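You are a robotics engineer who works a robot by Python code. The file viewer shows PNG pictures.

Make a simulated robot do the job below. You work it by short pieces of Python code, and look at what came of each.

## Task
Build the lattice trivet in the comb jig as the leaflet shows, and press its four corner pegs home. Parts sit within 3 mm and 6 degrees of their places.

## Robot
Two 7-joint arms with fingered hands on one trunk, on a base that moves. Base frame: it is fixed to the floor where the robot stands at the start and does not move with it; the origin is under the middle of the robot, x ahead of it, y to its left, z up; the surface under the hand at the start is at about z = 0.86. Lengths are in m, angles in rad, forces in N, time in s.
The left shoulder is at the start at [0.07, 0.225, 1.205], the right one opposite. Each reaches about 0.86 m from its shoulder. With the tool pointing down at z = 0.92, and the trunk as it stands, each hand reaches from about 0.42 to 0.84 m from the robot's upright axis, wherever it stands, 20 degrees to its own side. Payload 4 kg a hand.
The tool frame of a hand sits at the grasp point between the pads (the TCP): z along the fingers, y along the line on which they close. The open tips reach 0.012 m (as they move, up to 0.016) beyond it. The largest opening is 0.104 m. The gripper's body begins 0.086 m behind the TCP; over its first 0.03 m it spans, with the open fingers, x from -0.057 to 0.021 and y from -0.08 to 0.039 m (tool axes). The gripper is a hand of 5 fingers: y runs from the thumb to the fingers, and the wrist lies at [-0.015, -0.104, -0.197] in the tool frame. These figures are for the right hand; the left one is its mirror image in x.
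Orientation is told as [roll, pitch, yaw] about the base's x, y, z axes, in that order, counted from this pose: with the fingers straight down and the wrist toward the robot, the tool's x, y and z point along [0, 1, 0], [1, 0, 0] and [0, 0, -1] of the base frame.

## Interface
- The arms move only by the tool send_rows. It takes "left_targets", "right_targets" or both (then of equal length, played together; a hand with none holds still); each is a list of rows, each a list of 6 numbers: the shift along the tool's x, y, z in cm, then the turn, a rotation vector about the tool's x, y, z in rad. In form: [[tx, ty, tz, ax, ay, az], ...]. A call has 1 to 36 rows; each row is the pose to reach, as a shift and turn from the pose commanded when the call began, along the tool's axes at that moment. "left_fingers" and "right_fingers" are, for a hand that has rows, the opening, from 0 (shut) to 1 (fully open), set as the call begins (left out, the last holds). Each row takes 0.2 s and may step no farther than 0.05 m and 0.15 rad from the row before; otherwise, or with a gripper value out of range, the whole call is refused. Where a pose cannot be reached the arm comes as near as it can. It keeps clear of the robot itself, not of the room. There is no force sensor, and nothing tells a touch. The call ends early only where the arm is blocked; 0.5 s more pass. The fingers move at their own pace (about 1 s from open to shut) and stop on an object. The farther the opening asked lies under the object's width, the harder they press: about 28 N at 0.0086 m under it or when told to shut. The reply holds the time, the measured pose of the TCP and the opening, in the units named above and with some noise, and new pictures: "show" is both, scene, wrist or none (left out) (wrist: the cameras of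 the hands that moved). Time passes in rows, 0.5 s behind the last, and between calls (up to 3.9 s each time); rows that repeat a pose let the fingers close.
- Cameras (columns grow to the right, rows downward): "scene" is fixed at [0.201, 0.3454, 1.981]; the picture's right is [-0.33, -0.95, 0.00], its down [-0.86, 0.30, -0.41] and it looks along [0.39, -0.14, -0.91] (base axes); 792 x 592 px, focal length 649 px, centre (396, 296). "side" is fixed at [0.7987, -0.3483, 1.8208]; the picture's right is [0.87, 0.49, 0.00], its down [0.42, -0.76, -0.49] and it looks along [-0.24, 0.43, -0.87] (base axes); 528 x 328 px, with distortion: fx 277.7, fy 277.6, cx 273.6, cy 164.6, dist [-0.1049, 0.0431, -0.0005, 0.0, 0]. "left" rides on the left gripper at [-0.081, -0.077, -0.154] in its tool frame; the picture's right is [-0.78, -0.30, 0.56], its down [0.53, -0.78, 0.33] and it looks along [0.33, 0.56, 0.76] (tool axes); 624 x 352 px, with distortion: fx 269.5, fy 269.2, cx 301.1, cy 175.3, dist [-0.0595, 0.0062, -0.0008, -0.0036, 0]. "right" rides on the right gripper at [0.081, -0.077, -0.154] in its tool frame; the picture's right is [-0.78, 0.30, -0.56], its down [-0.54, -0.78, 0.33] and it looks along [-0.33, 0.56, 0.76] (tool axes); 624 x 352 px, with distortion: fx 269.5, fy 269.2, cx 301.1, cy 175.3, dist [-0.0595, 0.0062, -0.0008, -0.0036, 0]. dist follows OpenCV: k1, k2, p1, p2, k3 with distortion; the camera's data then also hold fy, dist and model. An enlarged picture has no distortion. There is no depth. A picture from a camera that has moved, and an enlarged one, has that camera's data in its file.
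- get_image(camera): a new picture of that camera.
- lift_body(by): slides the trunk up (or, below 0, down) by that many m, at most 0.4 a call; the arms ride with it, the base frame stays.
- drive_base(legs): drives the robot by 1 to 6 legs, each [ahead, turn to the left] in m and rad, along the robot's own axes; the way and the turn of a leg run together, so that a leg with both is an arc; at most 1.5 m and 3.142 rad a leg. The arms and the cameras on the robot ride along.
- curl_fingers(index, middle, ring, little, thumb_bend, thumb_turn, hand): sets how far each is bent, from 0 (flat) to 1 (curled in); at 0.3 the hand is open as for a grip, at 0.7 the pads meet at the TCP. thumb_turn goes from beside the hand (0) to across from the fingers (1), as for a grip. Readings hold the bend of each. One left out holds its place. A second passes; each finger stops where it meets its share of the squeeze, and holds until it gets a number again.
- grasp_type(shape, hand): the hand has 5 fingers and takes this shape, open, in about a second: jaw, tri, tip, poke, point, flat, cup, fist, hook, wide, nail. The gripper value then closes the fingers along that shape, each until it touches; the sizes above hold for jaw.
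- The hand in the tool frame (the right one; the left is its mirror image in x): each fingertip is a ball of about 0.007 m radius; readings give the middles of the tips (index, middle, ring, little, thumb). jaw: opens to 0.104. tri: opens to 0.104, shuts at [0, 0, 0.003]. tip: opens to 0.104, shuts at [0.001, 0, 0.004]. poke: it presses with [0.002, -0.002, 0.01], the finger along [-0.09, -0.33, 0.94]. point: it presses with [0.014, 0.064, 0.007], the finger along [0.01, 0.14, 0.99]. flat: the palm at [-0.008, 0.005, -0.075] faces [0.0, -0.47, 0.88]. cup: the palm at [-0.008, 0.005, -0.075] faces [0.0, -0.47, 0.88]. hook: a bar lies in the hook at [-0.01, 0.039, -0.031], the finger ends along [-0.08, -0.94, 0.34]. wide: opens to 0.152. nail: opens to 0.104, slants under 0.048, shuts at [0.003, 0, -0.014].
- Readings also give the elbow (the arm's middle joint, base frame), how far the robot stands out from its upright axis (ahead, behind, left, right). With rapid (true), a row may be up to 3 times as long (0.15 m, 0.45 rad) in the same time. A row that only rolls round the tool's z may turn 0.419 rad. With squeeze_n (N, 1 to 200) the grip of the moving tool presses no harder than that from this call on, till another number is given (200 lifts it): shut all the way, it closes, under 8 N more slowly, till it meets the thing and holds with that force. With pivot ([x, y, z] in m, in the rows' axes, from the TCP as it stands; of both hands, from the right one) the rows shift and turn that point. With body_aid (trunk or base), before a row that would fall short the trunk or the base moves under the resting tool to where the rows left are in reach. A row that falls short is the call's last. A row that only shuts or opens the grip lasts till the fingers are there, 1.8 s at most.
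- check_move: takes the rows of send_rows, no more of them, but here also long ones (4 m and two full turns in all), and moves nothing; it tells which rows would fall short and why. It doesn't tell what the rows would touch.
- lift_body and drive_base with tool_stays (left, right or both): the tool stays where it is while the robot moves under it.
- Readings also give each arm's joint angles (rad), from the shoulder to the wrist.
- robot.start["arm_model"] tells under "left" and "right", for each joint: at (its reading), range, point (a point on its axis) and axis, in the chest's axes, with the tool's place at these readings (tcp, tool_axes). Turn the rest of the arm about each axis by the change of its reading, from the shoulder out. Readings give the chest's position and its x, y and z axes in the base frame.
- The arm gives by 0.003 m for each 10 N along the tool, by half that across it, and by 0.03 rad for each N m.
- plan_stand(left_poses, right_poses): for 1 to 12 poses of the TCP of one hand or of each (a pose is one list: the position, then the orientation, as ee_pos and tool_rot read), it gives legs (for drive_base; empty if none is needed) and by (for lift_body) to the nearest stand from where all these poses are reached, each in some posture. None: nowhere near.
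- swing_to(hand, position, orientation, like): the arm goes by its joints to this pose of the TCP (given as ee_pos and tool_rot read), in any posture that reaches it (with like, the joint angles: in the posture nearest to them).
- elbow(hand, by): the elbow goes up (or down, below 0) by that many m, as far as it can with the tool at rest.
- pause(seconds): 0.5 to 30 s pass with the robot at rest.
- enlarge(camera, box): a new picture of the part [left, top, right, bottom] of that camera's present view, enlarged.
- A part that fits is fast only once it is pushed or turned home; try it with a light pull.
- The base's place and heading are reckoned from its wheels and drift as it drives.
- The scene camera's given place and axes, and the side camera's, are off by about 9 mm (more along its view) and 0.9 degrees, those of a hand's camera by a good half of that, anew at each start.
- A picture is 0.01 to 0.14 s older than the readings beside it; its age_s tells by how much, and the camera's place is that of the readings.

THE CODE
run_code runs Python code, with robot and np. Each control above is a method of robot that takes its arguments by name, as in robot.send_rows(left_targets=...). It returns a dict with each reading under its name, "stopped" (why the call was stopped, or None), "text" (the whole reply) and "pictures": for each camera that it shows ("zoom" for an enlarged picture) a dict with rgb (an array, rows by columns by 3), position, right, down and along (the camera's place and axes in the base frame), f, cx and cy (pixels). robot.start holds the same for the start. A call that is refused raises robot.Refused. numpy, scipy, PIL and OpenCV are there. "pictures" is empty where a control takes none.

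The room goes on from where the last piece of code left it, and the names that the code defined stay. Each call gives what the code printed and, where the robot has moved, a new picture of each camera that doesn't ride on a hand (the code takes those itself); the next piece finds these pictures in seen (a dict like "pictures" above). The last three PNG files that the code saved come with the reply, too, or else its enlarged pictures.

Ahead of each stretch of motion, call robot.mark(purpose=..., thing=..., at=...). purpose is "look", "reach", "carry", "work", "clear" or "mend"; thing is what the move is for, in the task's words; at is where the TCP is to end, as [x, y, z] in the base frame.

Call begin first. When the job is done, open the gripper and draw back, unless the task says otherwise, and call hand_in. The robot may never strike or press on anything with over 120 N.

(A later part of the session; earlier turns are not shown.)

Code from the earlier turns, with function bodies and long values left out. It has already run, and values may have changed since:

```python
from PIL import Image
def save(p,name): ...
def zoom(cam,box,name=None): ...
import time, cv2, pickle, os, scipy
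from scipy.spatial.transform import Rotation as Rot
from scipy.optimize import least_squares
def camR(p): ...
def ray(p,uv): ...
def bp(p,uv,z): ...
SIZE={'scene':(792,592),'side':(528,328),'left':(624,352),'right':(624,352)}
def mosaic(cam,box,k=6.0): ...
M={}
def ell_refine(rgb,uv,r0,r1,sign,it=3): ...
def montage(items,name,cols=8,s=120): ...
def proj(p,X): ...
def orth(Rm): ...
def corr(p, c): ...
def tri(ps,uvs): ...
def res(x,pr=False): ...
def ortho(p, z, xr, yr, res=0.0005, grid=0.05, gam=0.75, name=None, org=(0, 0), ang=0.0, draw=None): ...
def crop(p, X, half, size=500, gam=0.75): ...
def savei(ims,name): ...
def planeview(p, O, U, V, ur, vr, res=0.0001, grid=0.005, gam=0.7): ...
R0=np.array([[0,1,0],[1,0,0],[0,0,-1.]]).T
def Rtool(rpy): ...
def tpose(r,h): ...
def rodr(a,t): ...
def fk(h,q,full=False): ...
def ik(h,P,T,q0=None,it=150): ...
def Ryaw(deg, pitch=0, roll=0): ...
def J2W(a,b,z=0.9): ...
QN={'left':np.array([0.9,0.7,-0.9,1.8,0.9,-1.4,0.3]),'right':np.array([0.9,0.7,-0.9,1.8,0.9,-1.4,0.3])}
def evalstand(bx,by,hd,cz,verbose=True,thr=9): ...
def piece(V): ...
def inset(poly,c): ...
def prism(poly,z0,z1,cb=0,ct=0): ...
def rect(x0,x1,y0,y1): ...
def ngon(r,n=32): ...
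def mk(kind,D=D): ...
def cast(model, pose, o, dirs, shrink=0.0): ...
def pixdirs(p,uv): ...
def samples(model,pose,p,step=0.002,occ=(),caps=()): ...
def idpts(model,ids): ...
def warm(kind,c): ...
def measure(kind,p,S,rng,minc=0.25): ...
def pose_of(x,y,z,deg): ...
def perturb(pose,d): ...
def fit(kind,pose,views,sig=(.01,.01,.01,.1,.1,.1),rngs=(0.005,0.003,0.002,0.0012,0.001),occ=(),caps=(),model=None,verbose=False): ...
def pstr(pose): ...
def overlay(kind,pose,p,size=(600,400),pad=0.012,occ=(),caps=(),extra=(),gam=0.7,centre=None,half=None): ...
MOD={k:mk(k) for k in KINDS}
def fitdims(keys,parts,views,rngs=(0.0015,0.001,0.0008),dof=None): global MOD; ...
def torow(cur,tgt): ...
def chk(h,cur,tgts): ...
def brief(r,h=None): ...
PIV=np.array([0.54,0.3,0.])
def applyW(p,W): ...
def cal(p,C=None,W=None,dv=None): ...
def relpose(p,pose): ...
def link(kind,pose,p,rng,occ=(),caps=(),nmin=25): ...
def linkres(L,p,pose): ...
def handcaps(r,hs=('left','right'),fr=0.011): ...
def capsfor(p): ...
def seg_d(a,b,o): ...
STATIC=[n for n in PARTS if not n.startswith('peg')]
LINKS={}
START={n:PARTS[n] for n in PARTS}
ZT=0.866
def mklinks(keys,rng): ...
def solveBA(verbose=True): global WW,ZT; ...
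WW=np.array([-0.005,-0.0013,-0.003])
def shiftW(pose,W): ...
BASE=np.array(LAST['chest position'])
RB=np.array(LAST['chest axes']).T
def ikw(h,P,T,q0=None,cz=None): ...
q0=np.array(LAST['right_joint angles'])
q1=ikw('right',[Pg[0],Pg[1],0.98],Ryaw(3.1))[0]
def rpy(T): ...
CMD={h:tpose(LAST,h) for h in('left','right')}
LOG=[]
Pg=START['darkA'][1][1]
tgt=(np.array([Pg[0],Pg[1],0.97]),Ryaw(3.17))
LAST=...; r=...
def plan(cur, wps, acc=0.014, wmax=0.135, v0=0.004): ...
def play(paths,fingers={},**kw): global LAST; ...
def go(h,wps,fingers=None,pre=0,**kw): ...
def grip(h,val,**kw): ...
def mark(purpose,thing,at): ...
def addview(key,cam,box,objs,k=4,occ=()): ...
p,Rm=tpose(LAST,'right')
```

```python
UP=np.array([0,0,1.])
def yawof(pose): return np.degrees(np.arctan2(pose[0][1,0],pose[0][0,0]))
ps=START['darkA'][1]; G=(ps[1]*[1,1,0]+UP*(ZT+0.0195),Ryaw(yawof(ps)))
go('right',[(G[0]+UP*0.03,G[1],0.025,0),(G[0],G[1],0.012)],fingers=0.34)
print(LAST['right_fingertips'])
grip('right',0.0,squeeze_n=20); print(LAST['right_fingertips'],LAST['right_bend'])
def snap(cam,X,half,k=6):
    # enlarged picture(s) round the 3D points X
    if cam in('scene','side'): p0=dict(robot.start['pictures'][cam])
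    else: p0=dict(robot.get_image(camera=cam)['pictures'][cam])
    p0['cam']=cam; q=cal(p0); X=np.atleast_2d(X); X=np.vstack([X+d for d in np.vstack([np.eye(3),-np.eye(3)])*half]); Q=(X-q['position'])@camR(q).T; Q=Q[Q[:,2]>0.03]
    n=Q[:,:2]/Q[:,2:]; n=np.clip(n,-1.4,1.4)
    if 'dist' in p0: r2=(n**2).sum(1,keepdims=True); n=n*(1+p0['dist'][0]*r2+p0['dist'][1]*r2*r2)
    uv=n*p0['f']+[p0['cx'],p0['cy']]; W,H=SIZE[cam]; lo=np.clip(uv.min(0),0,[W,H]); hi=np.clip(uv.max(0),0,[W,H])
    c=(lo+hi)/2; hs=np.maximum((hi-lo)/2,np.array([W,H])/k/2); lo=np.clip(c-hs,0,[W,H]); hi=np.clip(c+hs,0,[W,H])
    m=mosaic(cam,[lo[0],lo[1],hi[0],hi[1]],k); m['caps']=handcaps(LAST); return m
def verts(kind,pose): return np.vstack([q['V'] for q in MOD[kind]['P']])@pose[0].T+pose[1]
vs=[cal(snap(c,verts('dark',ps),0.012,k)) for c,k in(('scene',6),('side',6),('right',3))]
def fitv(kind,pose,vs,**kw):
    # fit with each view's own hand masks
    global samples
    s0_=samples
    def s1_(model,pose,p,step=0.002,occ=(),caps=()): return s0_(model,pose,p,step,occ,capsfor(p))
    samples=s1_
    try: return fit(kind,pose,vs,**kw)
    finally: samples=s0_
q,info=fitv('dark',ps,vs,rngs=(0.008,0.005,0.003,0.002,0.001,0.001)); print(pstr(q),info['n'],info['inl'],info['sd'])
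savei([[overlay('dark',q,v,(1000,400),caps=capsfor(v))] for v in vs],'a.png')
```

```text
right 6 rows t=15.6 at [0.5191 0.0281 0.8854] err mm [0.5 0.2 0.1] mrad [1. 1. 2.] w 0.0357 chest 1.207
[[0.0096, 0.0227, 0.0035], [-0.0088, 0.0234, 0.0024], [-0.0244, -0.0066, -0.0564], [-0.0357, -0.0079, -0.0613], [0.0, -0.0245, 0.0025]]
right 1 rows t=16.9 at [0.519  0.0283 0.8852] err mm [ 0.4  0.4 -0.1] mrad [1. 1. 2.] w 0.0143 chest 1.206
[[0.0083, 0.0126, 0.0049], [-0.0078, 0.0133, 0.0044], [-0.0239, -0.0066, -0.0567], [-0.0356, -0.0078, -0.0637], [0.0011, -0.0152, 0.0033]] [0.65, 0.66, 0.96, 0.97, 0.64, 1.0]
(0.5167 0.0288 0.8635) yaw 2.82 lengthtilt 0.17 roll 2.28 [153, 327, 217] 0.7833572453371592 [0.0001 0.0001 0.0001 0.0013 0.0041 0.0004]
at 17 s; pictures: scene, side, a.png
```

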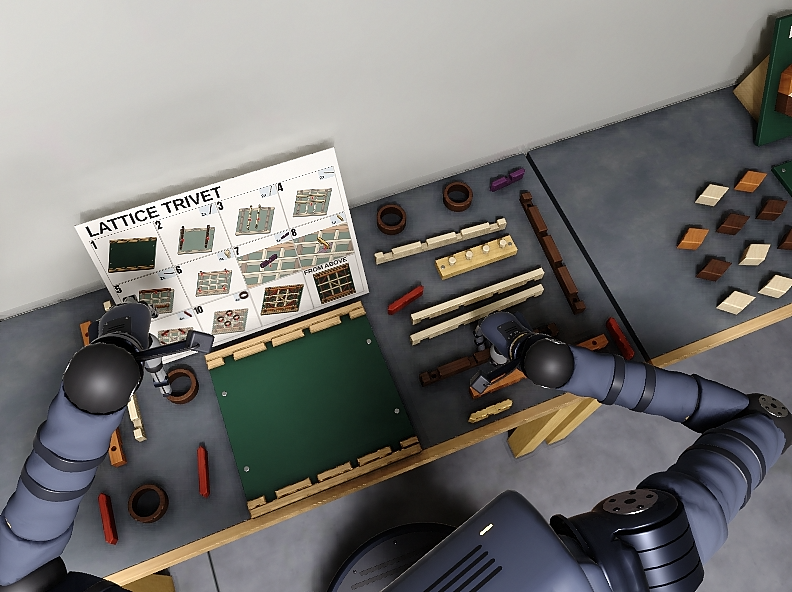

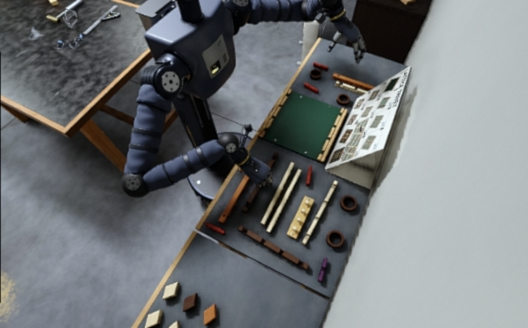

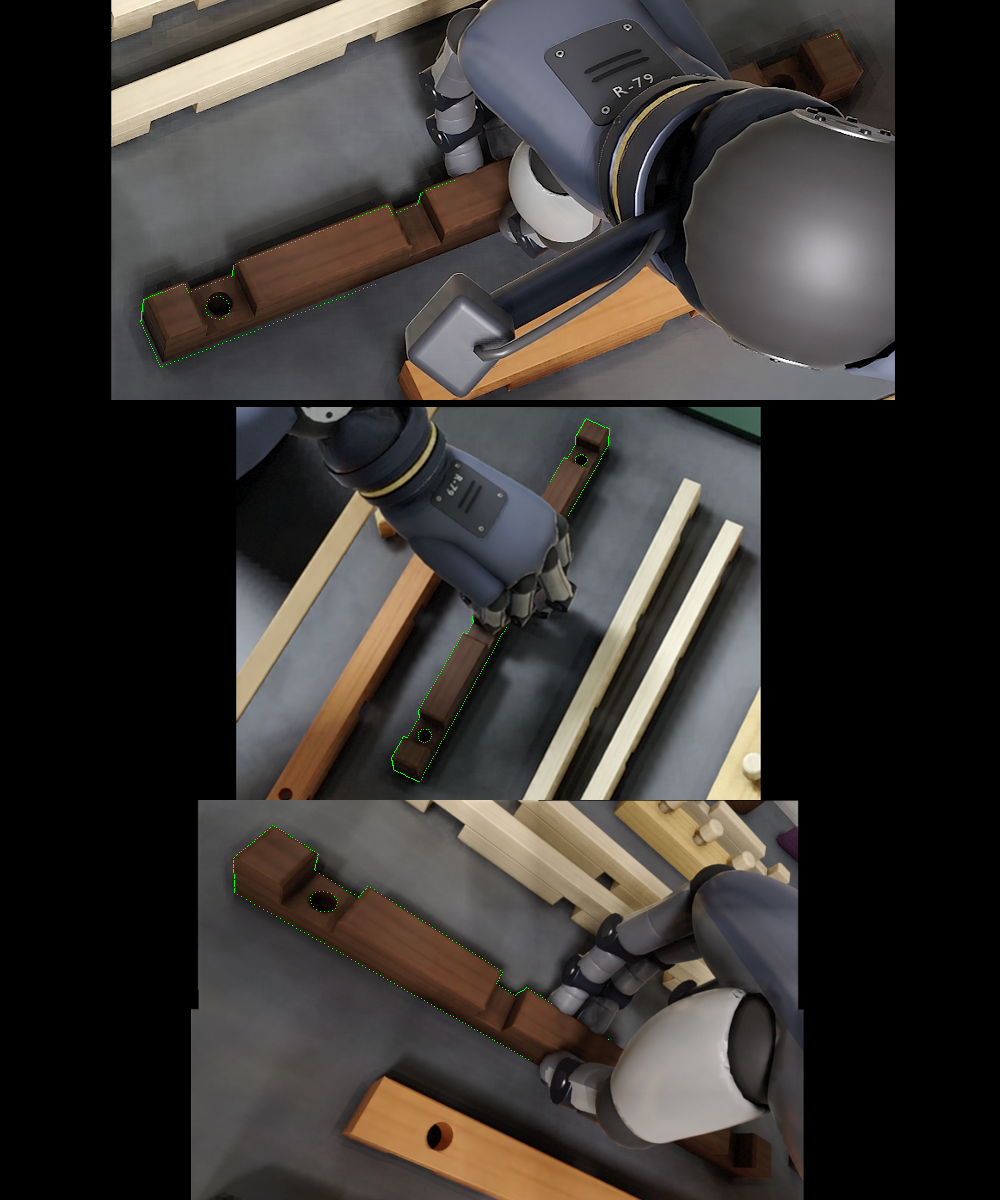

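```python
NOW={n:START[n] for n in STATIC}
def locate(raw,objs,rngs=(0.004,0.002,0.001,0.001),occ=()):
    # corrects a hand camera's picture by the things whose places are known
    raw['dv']=np.zeros(6); sg=np.array([0.0015]*3+[0.003]*3)
    for rng in rngs:
        p=cal(raw); Ls=[(n,link(NOW[n][0],NOW[n][1],p,rng,caps=capsfor(p),occ=[(MOD[NOW[m][0]],NOW[m][1]) for m in objs if m!=n and np.linalg.norm(NOW[m][1][1]-NOW[n][1][1])<0.2]+list(occ))) for n in objs]
        Ls=[(n,L) for n,L in Ls if L is not None and (rng>0.0015 or L['inl']>0.5)]
        f=lambda d:np.concatenate([d/sg]+[linkres(L,cal(raw,dv=d),NOW[n][1]) for n,L in Ls])
        raw['dv']=least_squares(f,raw['dv'],x_scale=0.001).x
    print(' located',raw['cam'],(raw['dv']*1000).round(1),[(n,L['n'],round(L['inl'],2)) for n,L in Ls]); return cal(raw)
def inv(p): return (p[0].T,-p[0].T@p[1])
def mul(a,b): return (a[0]@b[0],a[0]@b[1]+a[1])
def tp(c): return (c[1],np.array(c[0]))      # (P,T) -> (R,t)
def pt(p): return (p[1],p[0])
del NOW['darkA']
addview('r3','right',[0,0,420,352],[n for n in STATIC if n!='darkA'],k=3)
for n in NOW: NOW[n]=START[n]
vs=[cal(snap('scene',verts('dark',ps),0.012)),cal(snap('side',verts('dark',ps),0.012)),cal(M['r3'])]
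q,info=fitv('dark',START['darkA'][1],vs,rngs=(0.004,0.003,0.002,0.001,0.001)); print(pstr(q),info['n'],info['inl'],info['sd'],'| before',pstr(START['darkA'][1]))
REL=mul(inv(tp(CMD['right'])),q); print(REL[1])
savei([[overlay('dark',q,v,(1000,400),caps=capsfor(v))] for v in vs],'a.png')
```

```text
rms 0.5309012883651211 W [-0.0059 -0.0012 -0.0041] [0.001  0.0007 0.0013] table 0.8657277178780023 0.0029052202684231505
scene [ 2.2 -4.6 -0.6] [ 0.68  1.04 -0.36] sd [2.6 2.4 3.1]
side [-4.2 -5.4 -9.7] [-0.   -0.28  0.08] sd [2.7 2.7 2.6]
left [ 1.  -0.7  0.3] [-0.29  0.33 -0.14] sd [2.3 2.3 3.1]
right [-2.1 -0.1  5.8] [-0.08  0.14  0.12] sd [2.4 2.2 3. ]
  l0 [-0.8 -0.5 -0.2 -0.4 -0.5 -1. ]
  l1 [0.8 0.5 0.2 0.  0.9 0.8]
  r0 [-0.4  0.8  0.4 -0.2  0.9  0. ]
  r1 [-0.8  0.5  0.5 -0.6  0.8  0.5]
  r2 [-0.1 -0.7 -1.  -0.3 -0.3  0.1]
  r3 [ 1.1 -0.6  0.3  1.  -1.3 -0.5]
jig (0.5368 0.3592 0.8775) yaw 2.31 lengthtilt 0.00 roll 0.00 [0.0026 0.0023 0.0029 0.0028]
[('lightA', 217, 0.95), ('crossF', 202, 0.88), ('crossN', 197, 0.98), ('orR', 223, 1.0), ('yellow', 92, 1.0), ('redR1', 121, 0.97), ('ringR1', 50, 0.82), ('ringR2', 242, 0.97)]
(0.5170 0.0280 0.8658) yaw 2.78 lengthtilt -0.04 roll 1.37 [201, 329, 219] 0.9639519359145527 [0.0001 0.     0.0001 0.0012 0.0036 0.0004] | before (0.5178 0.0280 0.8653) yaw 3.08 lengthtilt 0.00 roll 0.00
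[ 0.0002 -0.0016  0.0195]
at 17 s; pictures: a.png
```

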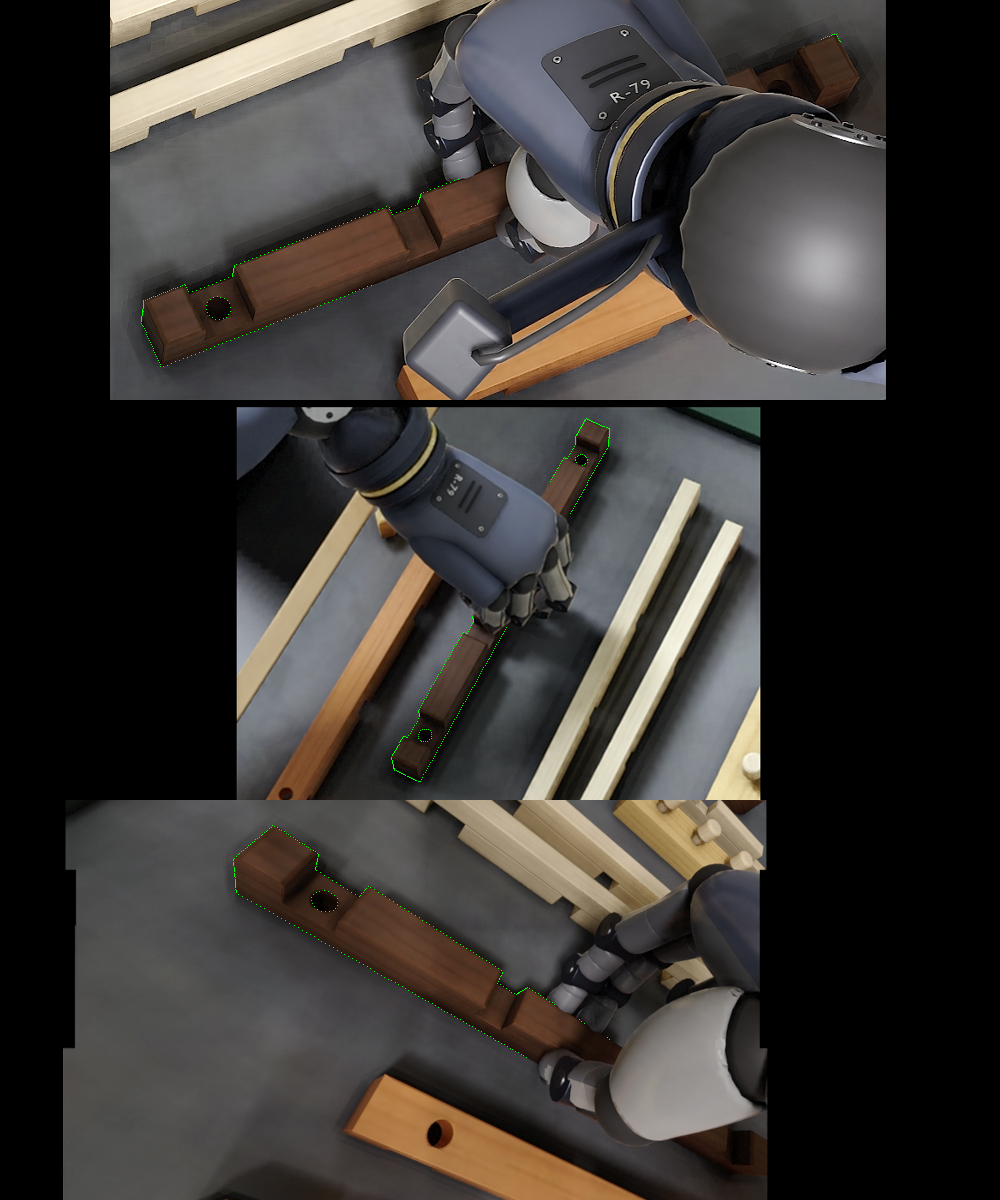

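```python
def slot(a,b,deg,dz=0.0):
    Rj,tj=NOW['jig'][1]; return (Rj@rodr([0,0,1],np.radians(deg)),tj+Rj@np.array([a,b,dz]))
def tool_for(target,rel): return pt(mul(target,inv(rel)))
def flat(pose): return pose_of(*pose[1],yawof(pose))
P1,P2=0.0358,0.1102
REL=mul(inv(tp(CMD['right'])),flat(q))
TG=slot(0,P2,90); Hv=tool_for(slot(0,P2,90,0.015),REL); G=CMD['right']
mark('carry','first dark slat',tool_for(TG,REL)[0])
pr_=plan(G,[(G[0]+UP*0.075,G[1],0.03,0.045),(Hv[0]+UP*0.05,Hv[1],0.045,0.04),(Hv[0],Hv[1],0.02)])
pl_=plan(CMD['left'],[(np.array([0.665,0.66,1.01]),Ryaw(-87.3),0.03)])
print(len(pr_),len(pl_))
c=robot.check_move(right_targets=[[float(v) for v in torow(CMD['right'],t)] for t in pr_],left_targets=[[float(v) for v in torow(CMD['left'],t)] for t in pl_+[pl_[-1]]*(len(pr_)-len(pl_))]); print(c['text'][:200])
if c['text'].startswith('every'):
    play({'right':pr_,'left':pl_}); brief(LAST)
```

```text
18 14
every row is in reach
left fingertips at the last pose, as now bent (base frame): [[0.662, 0.602, 1.007], [0.679, 0.602, 1.006], [0.696, 0.601, 1.01], [0.711, 0.605, 1.029], [0.662, 0.719, 1.009]]
rig
right 18 rows t=20.9 at [0.5325 0.4705 0.9116] err mm [ 0.  -0.4 -0.4] mrad [-1.  1.  1.] w 0.0119 chest 1.207
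left 18 rows t=20.9 at [0.665  0.66   1.0106] err mm [0.  0.  0.6] mrad [-4.  2. -0.] w 0.1035 chest 1.207
t 20.9 stopped None base [0.0818, 0.2713, 0.006] chest z 1.2067
left [0.665, 0.66, 1.0106] [-0.002, -0.004, -1.524] w 0.1035 jaw q [1.171, 0.78, -0.63, 0.922, 1.606, -1.845, -1.424] elbow [0.3795, 0.7202, 1.1272]
  tips [[-0.0064, 0.0576, 0.0035], [0.0111, 0.0584, 0.0035], [0.0287, 0.0594, -0.0004], [0.043, 0.0576, -0.0189], [0.0005, -0.0588, 0.0023]] bend [0.3, 0.3, 0.3, 0.3, 0.3, 0.97]
right [0.5325, 0.4705, 0.9116] [0.001, 0.001, 1.619] w 0.0119 tri q [1.138, -0.03, -1.312, 1.36, 1.299, -1.11, -0.354] elbow [0.4528, 0.0756, 1.0738]
  tips [[0.0075, 0.0133, 0.004], [-0.0089, 0.013, 0.0042], [-0.0249, -0.0047, -0.0642], [-0.0363, -0.0056, -0.0711], [-0.0002, -0.0144, 0.0034]] bend [0.65, 0.66, 1.0, 1.0, 0.64, 1.0]
at 21 s; pictures: scene, side
```

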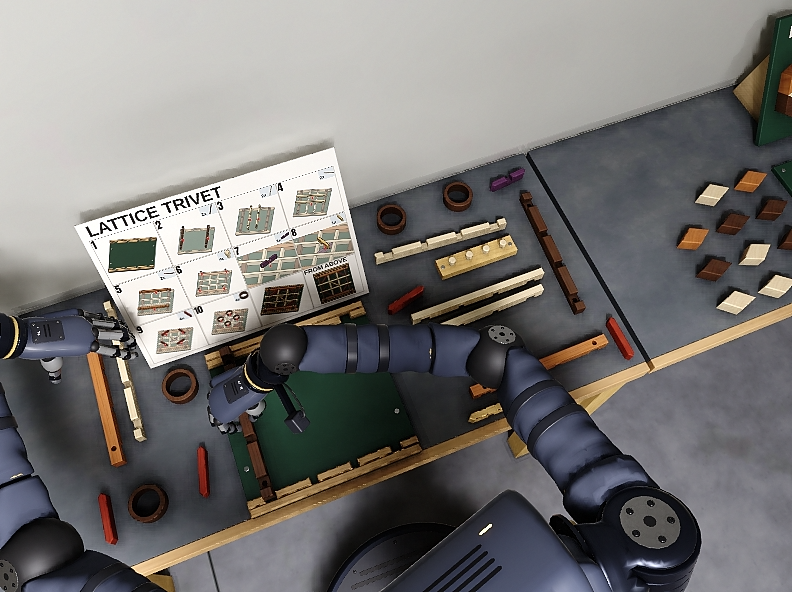

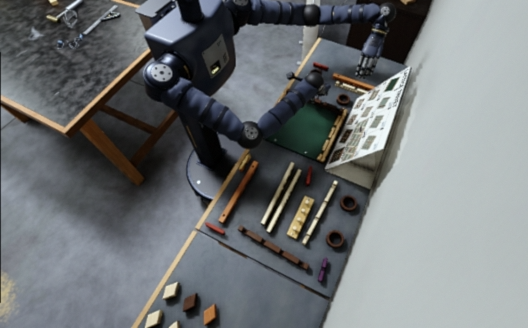

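```python
est=mul(tp(CMD['right']),REL); others=[n for n in STATIC if n!='darkA']
addview('r4','right',[0,0,624,352],others,k=3,occ=[(MOD['dark'],est)])
addview('l2','left',[200,0,624,352],others,k=3,occ=[(MOD['dark'],est)])
for n in NOW: NOW[n]=START[n]
vs=[cal(snap('scene',verts('dark',est),0.015)),cal(snap('side',verts('dark',est),0.015)),cal(M['r4']),cal(M['l2'])]
q,info=fitv('dark',est,vs,rngs=(0.006,0.004,0.003,0.002,0.001,0.001)); print(pstr(q),info['n'],info['inl'],info['sd'])
def injig(q): return mul(inv(NOW['jig'][1]),q)
print('in jig',pstr(injig(q)))
savei([[overlay('dark',q,v,(600,600),caps=capsfor(v),extra=[NOW['jig']]) for v in vs[:2]],[overlay('dark',q,v,(600,600),caps=capsfor(v),extra=[NOW['jig']]) for v in vs[2:]]],'a.png')
```

```text
rms 0.5378920524458577 W [-0.0058 -0.0013 -0.0038] [0.001  0.0007 0.0013] table 0.8655011774066431 0.002771341666038342
scene [ 3.1 -5.3 -0.2] [ 0.66  1.04 -0.37] sd [1.3 1.6 2.6]
side [ -4.   -4.2 -10. ] [ 0.01 -0.3   0.08] sd [1.8 1.7 2.5]
left [ 1.7 -1.4  0.3] [-0.31  0.32 -0.15] sd [1.7 1.3 2.3]
right [-1.1  0.   6.4] [-0.09  0.1   0.12] sd [1.6 1.2 2.2]
  l0 [-0.8 -0.5 -0.2 -0.3 -0.4 -0.9]
  l1 [ 0.8  0.5  0.2 -0.   0.8  0.7]
  r0 [-0.5  0.8  0.5 -0.1  1.2 -0.2]
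  r1 [-0.9  0.5  0.7 -0.4  0.9  0.1]
  r2 [-0.1 -0.5 -0.9 -0.  -0.1 -0.2]
  r3 [ 1.  -0.5  0.4  1.3 -1.1 -0.9]
  r4 [ 0.5 -0.3 -0.5 -0.9 -0.9  1.3]
jig (0.5371 0.3582 0.8773) yaw 2.34 lengthtilt 0.00 roll 0.00 [0.0007 0.0008 0.0028 0.0027]
[('lightB', 41, 1.0), ('orL', 141, 0.95), ('redL1', 144, 1.0), ('redL2', 143, 0.93), ('ringLN', 275, 0.99), ('jig', 124, 0.94)]
rms 0.5613263004525824 W [-0.0058 -0.0013 -0.0037] [0.0009 0.0007 0.0012] table 0.8654171305528534 0.002758290863699845
scene [ 3.  -5.1 -0.2] [ 0.67  1.03 -0.39] sd [1.2 1.4 2.5]
side [ -3.6  -4.4 -10. ] [ 0.   -0.31  0.06] sd [1.3 1.5 2.4]
left [ 1.5 -1.3  0.4] [-0.27  0.31 -0.21] sd [1.6 1.1 2.2]
right [-1.3 -0.1  6.5] [-0.08  0.1   0.1 ] sd [1.6 1.1 2.2]
  l0 [-0.6 -0.5 -0.1 -1.1 -0.3 -0.4]
  l1 [ 0.9  0.6  0.2 -0.8  1.   1.2]
  l2 [-0.2 -0.1 -0.1  1.5 -0.3 -1. ]
  r0 [-0.6  0.8  0.4 -0.1  1.4 -0.2]
  r1 [-1.   0.5  0.6 -0.3  0.9  0.1]
  r2 [-0.1 -0.5 -0.9  0.1 -0.1 -0.2]
  r3 [ 1.  -0.5  0.4  1.3 -1.1 -0.9]
  r4 [ 0.6 -0.3 -0.5 -1.2 -1.   1.3]
jig (0.5371 0.3584 0.8773) yaw 2.36 lengthtilt 0.00 roll 0.00 [0.0005 0.0005 0.0028 0.0018]
[('crossF', 42, 0.95), ('orL', 81, 0.8), ('purple', 197, 0.8), ('redR1', 142, 0.55), ('redL1', 65, 0.65), ('ringLF', 176, 0.59), ('ringLN', 108, 0.56), ('jig', 457, 0.77)]
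(0.5346 0.4695 0.8903) yaw 92.47 lengthtilt -0.07 roll 0.97 [265, 229, 205, 346] 0.6832535885167464 [0.     0.0001 0.0001 0.0047 0.0006 0.0003]
in jig (0.0020 0.1111 0.0130) yaw 90.10 lengthtilt -0.07 roll 0.97
at 21 s; pictures: a.png
```

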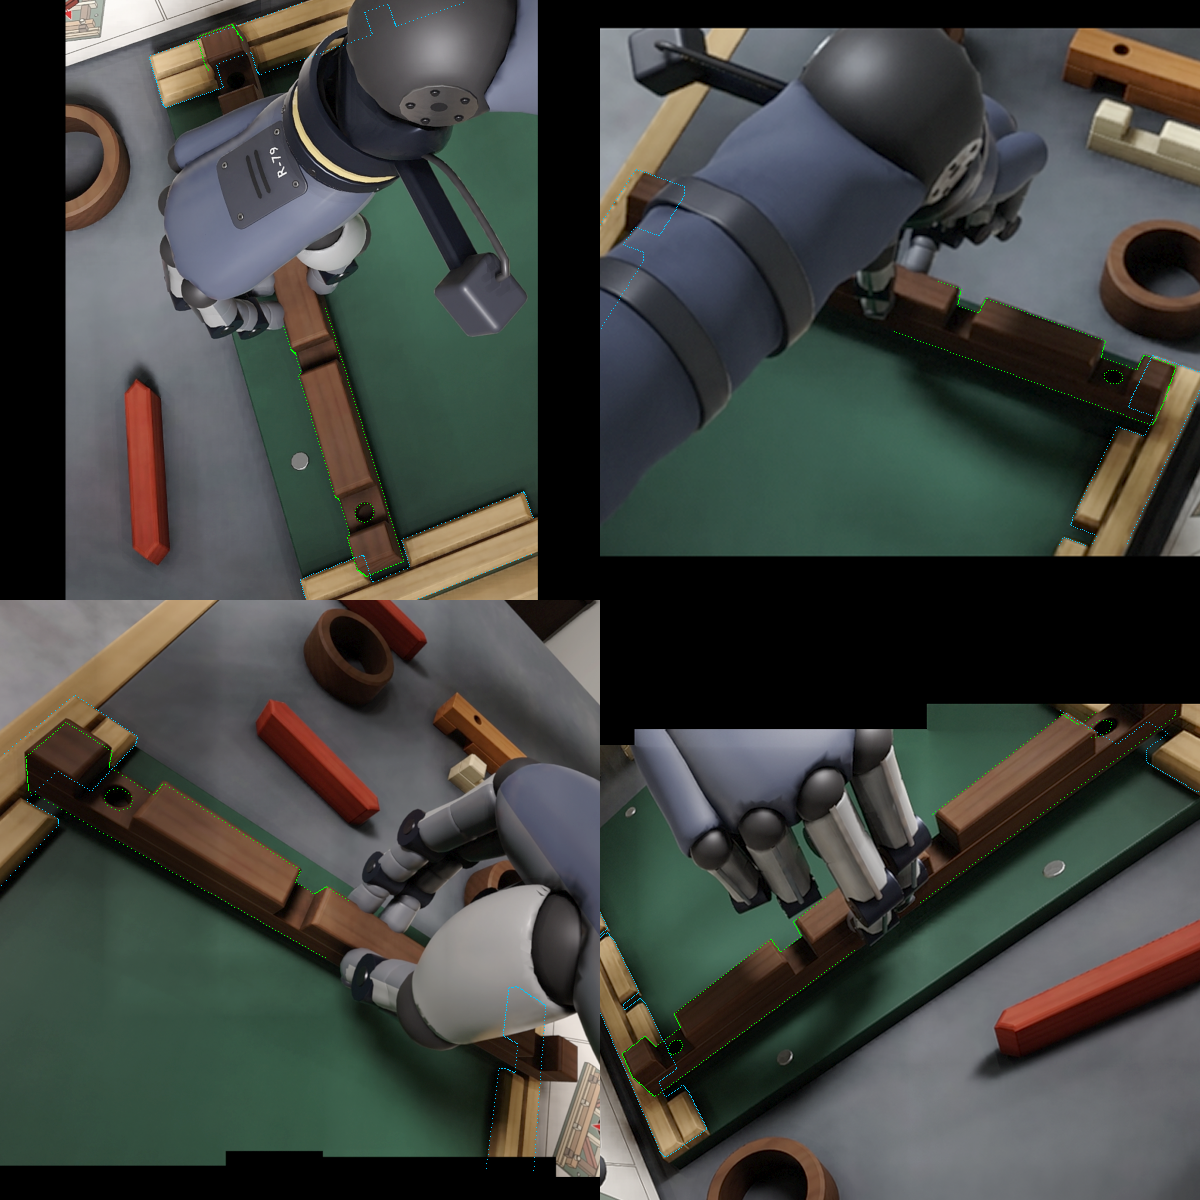

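```python
for v in vs:
    qq,info=fitv('dark',q,[v],sig=(.003,.003,.003,.02,.02,.02),rngs=(0.003,0.002,0.001,0.001)); 
    qj,ij=fitv('jig',NOW['jig'][1],[v],sig=(.003,.003,.003,.01,.01,.01),rngs=(0.003,0.002,0.001,0.001),occ=[(MOD['dark'],q)])
    print(v['cam'],pstr(injig(qq)),info['n'],round(info['inl'],2),'| jig',pstr(injig(qj)),ij['n'],round(ij['inl'],2))
qq,info=fitv('dark',q,vs[:3],rngs=(0.003,0.002,0.001,0.001)); print(pstr(injig(qq)),info['inl'])
def fullov(v,objs,name,w=1300):
    k=min(1,w/v['rgb'].shape[1]); im=cv2.resize(v['rgb'],None,fx=k,fy=k,interpolation=cv2.INTER_AREA); im=(255*(im/255.)**0.7).astype(np.uint8)
    for kk,pp in objs:
        for u in (samples(MOD[kk],pp,v,caps=capsfor(v))['uv']+0.5)*k-0.5: im[int(round(u[1])),int(round(u[0]))]=(0,255,0)
    Image.fromarray(im).save(name)
fullov(vs[3],list(NOW.values())+[('dark',qq)],'a.png')
```

```text
scene (0.0017 0.1099 0.0155) yaw 89.72 lengthtilt -0.07 roll 1.87 [269] 1.0 | jig (0.0001 -0.0000 -0.0004) yaw -0.03 lengthtilt -0.16 roll -0.16 [204] 0.93
side (0.0016 0.1097 0.0155) yaw 89.95 lengthtilt 0.44 roll 2.29 [228] 0.86 | jig (0.0006 -0.0006 0.0011) yaw -0.20 lengthtilt -0.17 roll -0.23 [155] 0.63
right (0.0016 0.1095 0.0157) yaw 89.56 lengthtilt -0.28 roll 2.97 [219] 1.0 | jig (-0.0001 0.0002 0.0000) yaw 0.04 lengthtilt -0.12 roll -0.17 [127] 0.94
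left (0.0017 0.1142 0.0151) yaw 89.83 lengthtilt -0.12 roll -0.62 [360] 0.92 | jig (-0.0000 0.0002 -0.0008) yaw 0.06 lengthtilt 0.45 roll -0.14 [460] 0.84
(0.0017 0.1098 0.0153) yaw 89.71 lengthtilt 0.11 roll 2.32 0.958041958041958
at 21 s; pictures: a.png
```

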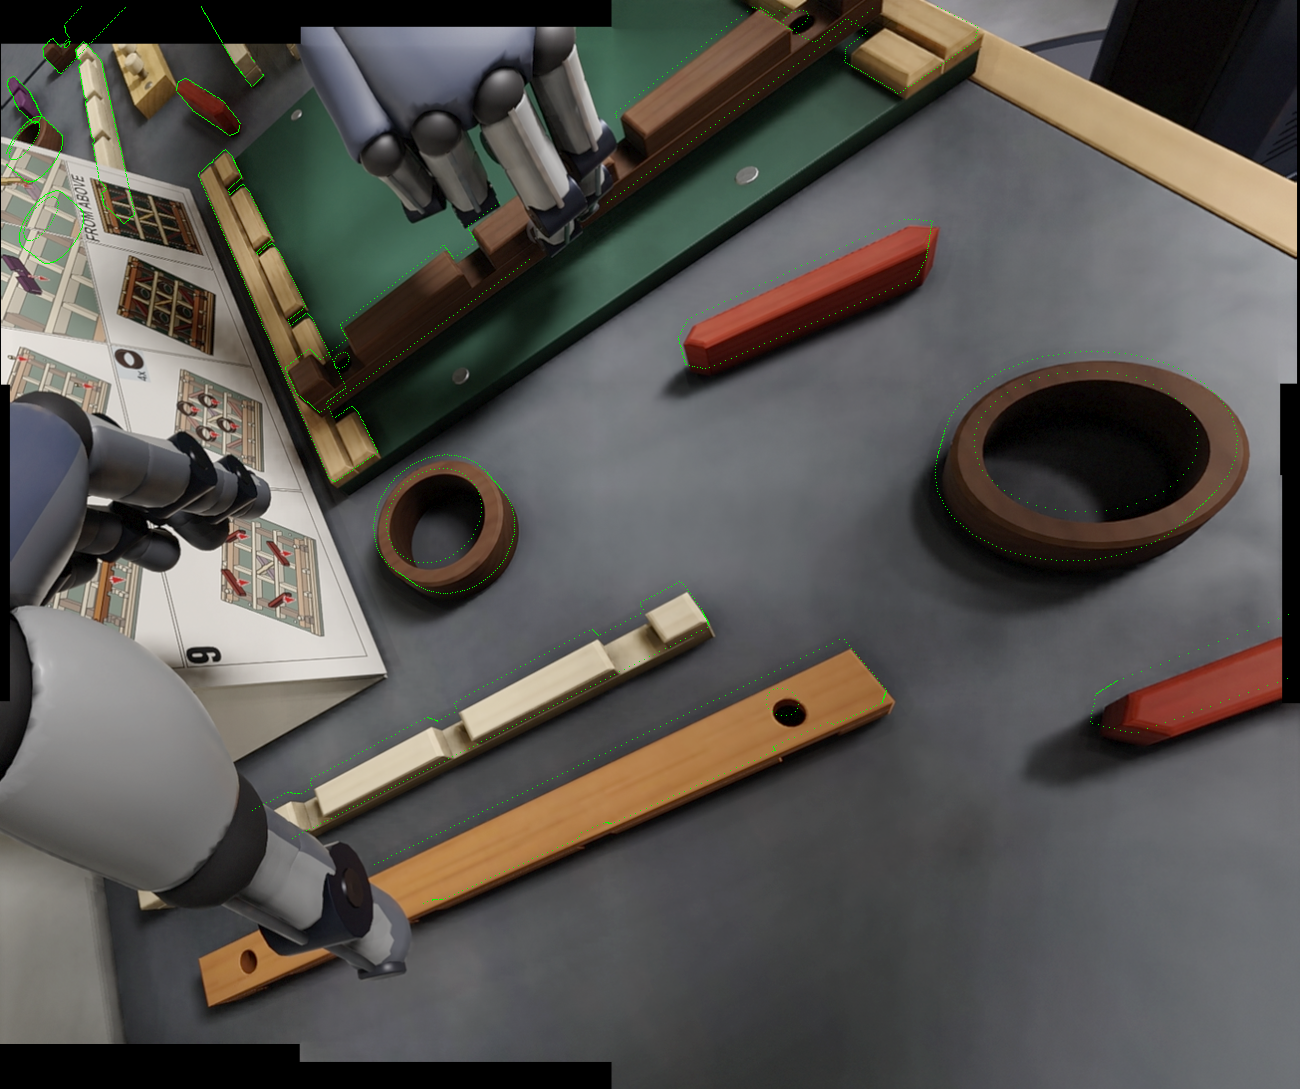

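```python
def locate(raw,objs,rngs=(0.008,0.006,0.004,0.003,0.002,0.001,0.001),occ=(),sg=(0.003,0.005),quiet=False):
    raw['dv']=np.zeros(6); sg=np.array([sg[0]]*3+[sg[1]]*3)
    for rng in rngs:
        p=cal(raw); Ls=[(n,link(NOW[n][0],NOW[n][1],p,rng,caps=capsfor(p),occ=[(MOD[NOW[m][0]],NOW[m][1]) for m in objs if m!=n and np.linalg.norm(NOW[m][1][1]-NOW[n][1][1])<0.2]+list(occ))) for n in objs]
        Ls=[(n,L) for n,L in Ls if L is not None and (rng>0.0015 or L['inl']>0.5)]
        f=lambda d:np.concatenate([d/sg]+[linkres(L,cal(raw,dv=d),NOW[n][1]) for n,L in Ls])
        raw['dv']=least_squares(f,raw['dv'],x_scale=0.001).x
    if not quiet: print(' located',raw['cam'],(raw['dv']*1000).round(1),[(n,L['n'],round(L['inl'],2)) for n,L in Ls])
    return cal(raw)
for k in [k for k in LINKS if k[0]=='l2']: del LINKS[k]
solveBA(False)
for n in NOW: NOW[n]=START[n]
M['l2']['objs']=['lightB','orL','redL1','redL2','ringLF','ringLN','jig']
locate(M['l2'],M['l2']['objs'],occ=[(MOD['dark'],qq)],sg=(0.006,0.01))
mklinks(['l2'],0.001); solveBA(False); mklinks(list(M),0.001); solveBA()
for n in NOW: NOW[n]=START[n]
vs=[cal(snap('scene',verts('dark',est),0.015)),cal(snap('side',verts('dark',est),0.015)),cal(M['r4']),cal(M['l2'])]
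q,info=fitv('dark',mul(NOW['jig'][1],pose_of(0.0017,0.1098,0.0153,89.7)),vs,rngs=(0.003,0.002,0.001,0.001)); print('in jig',pstr(injig(q)),info['n'],info['inl'])
fullov(vs[3],[NOW[n] for n in M['l2']['objs']]+[('dark',q)],'a.png',w=1000)
```

```text
located left [-2.  -3.5  1.8  0.6  0.5 -2.3] [('orL', 272, 0.99), ('redL1', 142, 1.0), ('redL2', 67, 1.0), ('ringLF', 271, 1.0), ('ringLN', 270, 0.99), ('jig', 475, 0.91)]
rms 0.5391241082622725 W [-0.0063 -0.0009 -0.0037] [0.0009 0.0007 0.0012] table 0.8646972092209997 0.002758208240858273
scene [ 2.1 -6.1  0.9] [ 0.65  1.02 -0.4 ] sd [1.2 1.4 2.5]
side [-2.4 -4.  -9.3] [ 0.01 -0.3   0.04] sd [1.3 1.5 2.4]
left [ 0.8 -2.1  1.9] [-0.32  0.33 -0.22] sd [1.6 1.1 2.2]
right [-1.7 -0.8  7.4] [-0.08  0.08  0.1 ] sd [1.6 1.1 2.2]
  l0 [-0.3 -0.2 -0.2 -0.5 -0.6 -0.2]
  l1 [ 1.   1.3 -0.1 -0.7  0.9  1.5]
  l2 [-0.7 -1.2  0.3  0.7  0.1 -1.6]
  r0 [-0.5  0.4  0.7 -0.1  1.3 -0.1]
  r1 [-1.2  0.4  0.4 -0.4  0.6  0.1]
  r2 [-0.4 -0.6 -1.1  0.1 -0.2 -0.2]
  r3 [ 0.7 -0.6  0.2  1.5 -1.2 -0.8]
  r4 [ 1.4  0.4 -0.1 -1.2 -0.4  1.1]
jig (0.5378 0.3593 0.8765) yaw 2.38 lengthtilt 0.00 roll 0.00 [0.0005 0.0005 0.0028 0.0018]
in jig (0.0017 0.1099 0.0151) yaw 89.72 lengthtilt 0.09 roll 1.99 [270, 229, 215, 344] 0.9206049149338374
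at 21 s; pictures: a.png
```

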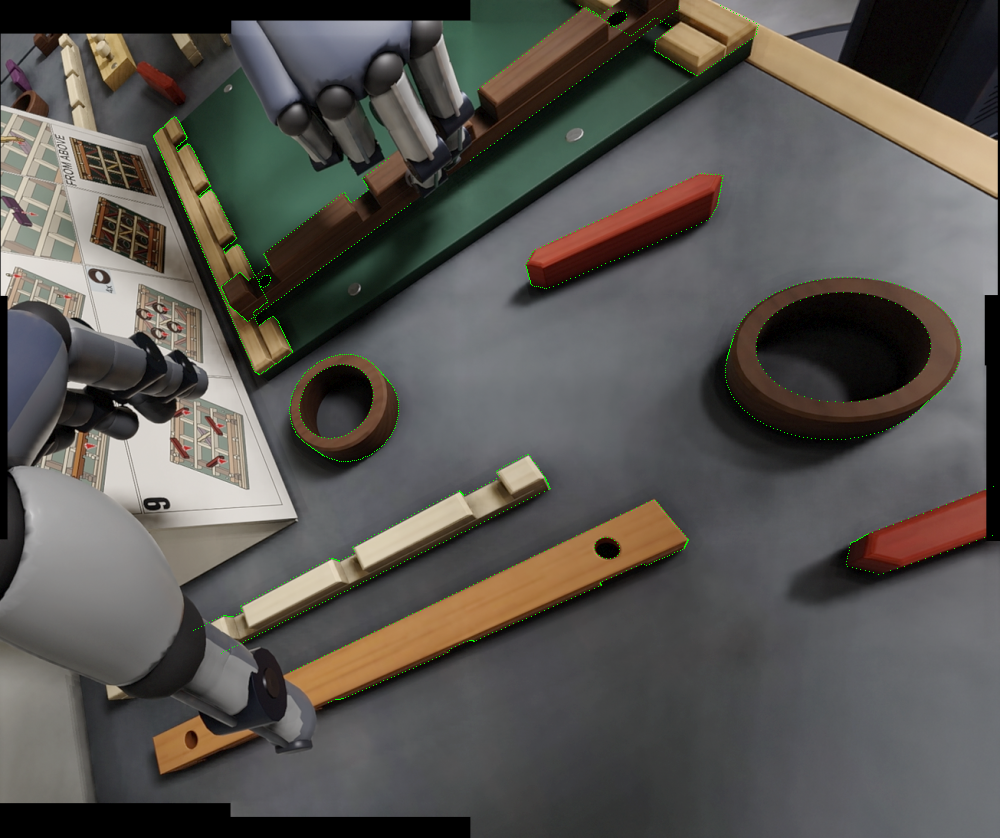

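```python
def warm(kind,c):
    r,g,b=(c+4).T
    if kind in('dark','ring'): return (r/g>1.15)&(r/b>1.25)
    if kind=='orange': return r/g>1.25
    if kind=='red': return r/g>1.6
    if kind=='purple': return (r/g>1.2)&(b/g>1.2)
    return (r/b>1.06)&(r>45)&(r>=g*0.97)
def insert(h,q,a,b,deg,dzs,vs_=(0.004,0.004,0.004),**kw):
    rel=mul(inv(tp(CMD[h])),q); return go(h,[(*tool_for(slot(a,b,deg,dz),rel),v,0.001) for dz,v in zip(dzs,vs_)],**kw),rel
r,REL=insert('right',q,0,P2,90,(0.0115,0.0),(0.003,0.0035))
est=mul(tp(CMD['right']),REL)
def look(kind,est,camsl,objs,rngs=(0.004,0.003,0.002,0.001,0.001),name='a.png',sig=(.01,.01,.01,.1,.1,.1),pad=0.015,size=(400,500),occ=None,show=True):
    vs=[]
    for c in camsl:
        if c in('scene','side'): vs.append(cal(snap(c,verts(kind,est),pad)))
        else:
            m=mosaic(c,[0,0,420,352] if c=='right' else [204,0,624,352],3); m['caps']=handcaps(LAST)
            vs.append(locate(m,[n for n in objs if n in NOW],occ=[(MOD[kind],est)]))
    if occ is None: occ=[(MOD[NOW[n][0]],NOW[n][1]) for n in NOW if np.linalg.norm(NOW[n][1][1]-est[1])<0.2]
    q,info=fitv(kind,est,vs,rngs=rngs,sig=sig,occ=occ); print(kind,'in jig',pstr(injig(q)),info['n'],'inl %.2f'%info['inl'],'sd',(info['sd']*1000).round(2),'| expected',pstr(injig(est)))
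    if show: savei([overlay(kind,q,v,size,caps=capsfor(v),occ=occ,pad=pad) for v in vs],name)
    return q,vs
LEFTS=['lightB','orL','redL1','redL2','ringLF','ringLN']
q,vs=look('dark',est,['scene','right','left'],['jig']+LEFTS)
```

```text
right 5 rows t=22.2 at [0.5309 0.4712 0.8968] err mm [ 0.1  0.8 -0.2] mrad [-5.  2. -4.] w 0.0119 chest 1.207
 located right [ 0.6  1.1 -0.1 -0.3 -0.6 -1.5] [('jig', 103, 0.97), ('lightB', 36, 1.0), ('orL', 141, 0.96), ('redL1', 144, 1.0), ('redL2', 104, 0.99), ('ringLN', 275, 0.98)]
 located left [-0.4 -2.3 -0.1 -1.3 -1.2  0.7] [('jig', 451, 0.97), ('lightB', 171, 0.92), ('orL', 269, 0.99), ('redL1', 142, 1.0), ('redL2', 83, 1.0), ('ringLF', 271, 1.0), ('ringLN', 271, 0.99)]
dark in jig (-0.0001 0.1105 0.0003) yaw 89.99 lengthtilt 0.01 roll 0.34 [241, 204, 343] inl 0.97 sd [0.04 0.05 0.06 3.69 0.67 0.33] | expected (0.0000 0.1102 0.0000) yaw 90.00 lengthtilt 0.00 roll 0.00
at 22 s; pictures: scene, side, a.png
```

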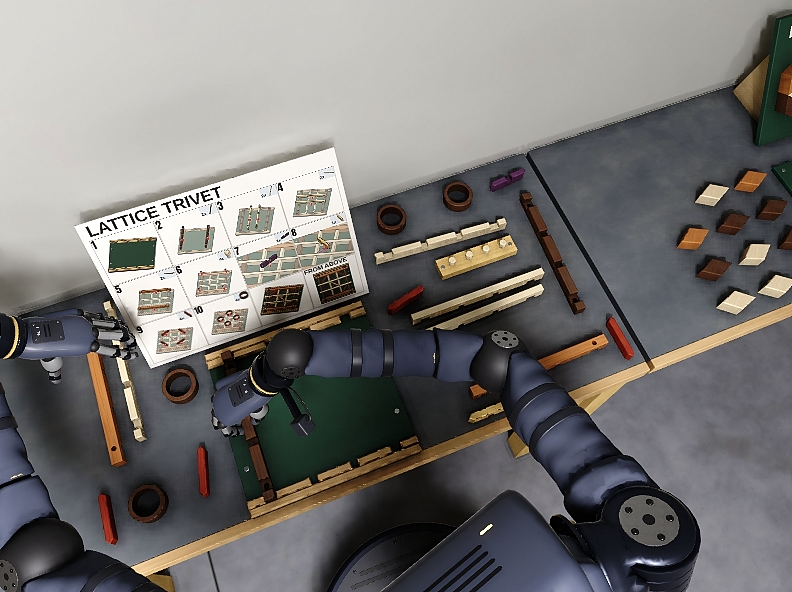

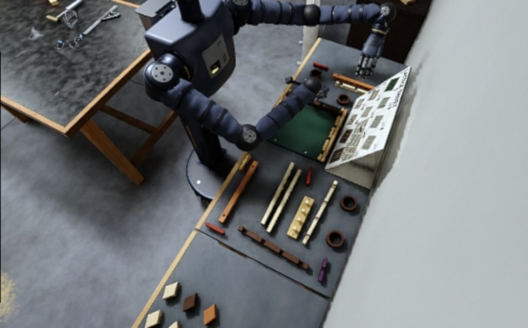

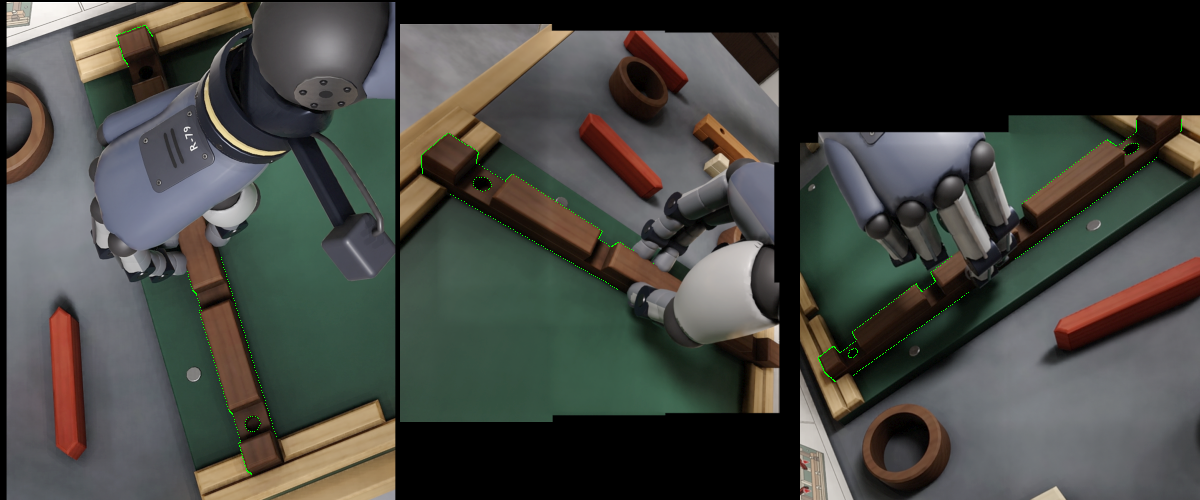

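```python
NOW['darkA']=('dark',slot(0,P2,90)); ZT=float(ZT)
def check(paths):
    n=max(len(p) for p in paths.values()); c=robot.check_move(**{h+'_targets':[[float(v) for v in torow(CMD[h],t)] for t in list(p)+[p[-1]]*(n-len(p))] for h,p in paths.items()})
    ok=c['text'].startswith('every')
    if not ok: print('CHECK:',c['text'][:500])
    return ok
def safe(paths,fingers={},**kw):
    if not check(paths): raise RuntimeError('not in reach')
    r=play(paths,fingers,**kw)
    if r['stopped']: raise RuntimeError('stopped')
    return r
def grasp_pose(name,yaw_hint,along=0.0,depth=0.004,height=0.0236,across=0.0,pitch=0,roll=0):
    # along: offset along the tool's x
    ps=NOW[name][1]; yw=yawof(ps); yw+=180*round((yaw_hint-yw)/180); T0=Ryaw(yw)
    return (ps[1]*[1,1,0]+UP*(ZT+height-depth)+T0[:,0]*along+T0[:,1]*(0.0009+across),Ryaw(yw,pitch,roll))
def arc(cur,end,z1,z2=None,vend=0.012,slow=0.022,vup=0.03,r=0.04,via=()):
    # up from cur, across, straight down to end
    z2=z1 if z2 is None else z2; w=[]
    if z1>cur[0][2]+0.005: w.append((np.r_[cur[0][:2],z1],cur[1],vup,r))
    w+=list(via)+[(np.r_[end[0][:2],z2],end[1],0.045,min(r,z2-end[0][2]-slow))]
    if slow>0: w.append((end[0]+UP*slow,end[1],0.03,0))
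    return plan(cur,w+[(end[0],end[1],vend)])
mark('clear','first dark slat',CMD['right'][0]); grip('right',0.34)
G=grasp_pose('darkB',89,along=0.006); mark('reach','second dark slat',G[0])
safe({'right':arc(CMD['right'],G,0.965,0.955)})
grip('right',0.0); print(LAST['right_fingertips'])
assert 0.010<LAST['right_gripper_width']<0.019
def held(h,name,deg_hint):
    # the part's pose in the tool frame, and its turn in the jig that keeps the hand near deg_hint
    ps=NOW.pop(name)[1]
    if abs((yawof(ps)-deg_hint+180)%360-180)>90: ps=(ps[0]@rodr(UP,np.pi),ps[1])
    return mul(inv(tp(CMD[h])),ps)
REL=held('right','darkB',89)
mark('carry','second dark slat',tool_for(slot(0,-P2,90),REL)[0])
safe({'right':arc(CMD['right'],tool_for(slot(0,-P2,90,0.015),REL),0.955,0.955,vend=0.02,slow=0)})
q,vs=look('dark',mul(tp(CMD['right']),REL),['scene','side','right'],['jig','darkA']+LEFTS,rngs=(0.006,0.004,0.003,0.002,0.001,0.001))
```

```text
right 1 rows t=23.8 at [0.531  0.4715 0.8965] err mm [ 0.2  1.1 -0.5] mrad [-5.  2. -4.] w 0.0347 chest 1.207
right 22 rows t=29.3 at [ 0.6715 -0.1701  0.8849] err mm [-0.1 -1.6  0.6] mrad [-1.  1. -0.] w 0.0349 chest 1.206
right 1 rows t=30.6 at [ 0.6719 -0.1701  0.8845] err mm [ 0.3 -1.6  0.2] mrad [-1.  1. -0.] w 0.0119 chest 1.206
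[[0.0094, 0.0107, 0.0043], [-0.0088, 0.0121, 0.0033], [-0.025, -0.0069, -0.0565], [-0.0367, -0.0078, -0.062], [0.0, -0.017, 0.0036]]
right 16 rows t=34.2 at [0.5354 0.2511 0.9122] err mm [-1.   1.3  0.7] mrad [ 0. -1.  6.] w 0.0089 chest 1.204
 located right [ 2.4  2.3  1.5  1.7 -1.2  2. ] [('jig', 349, 0.85), ('darkA', 229, 0.74), ('lightB', 183, 0.7), ('orL', 174, 0.95), ('redL1', 119, 0.96), ('ringLF', 152, 0.93), ('ringLN', 54, 0.89)]
dark in jig (-0.0011 -0.1106 0.0138) yaw 93.01 lengthtilt -0.25 roll 1.50 [305, 214, 210] inl 0.94 sd [0.04 0.05 0.08 3.36 0.86 0.3 ] | expected (0.0000 -0.1102 0.0150) yaw 90.00 lengthtilt 0.00 roll 0.00
at 34 s; pictures: scene, side, a.png
```

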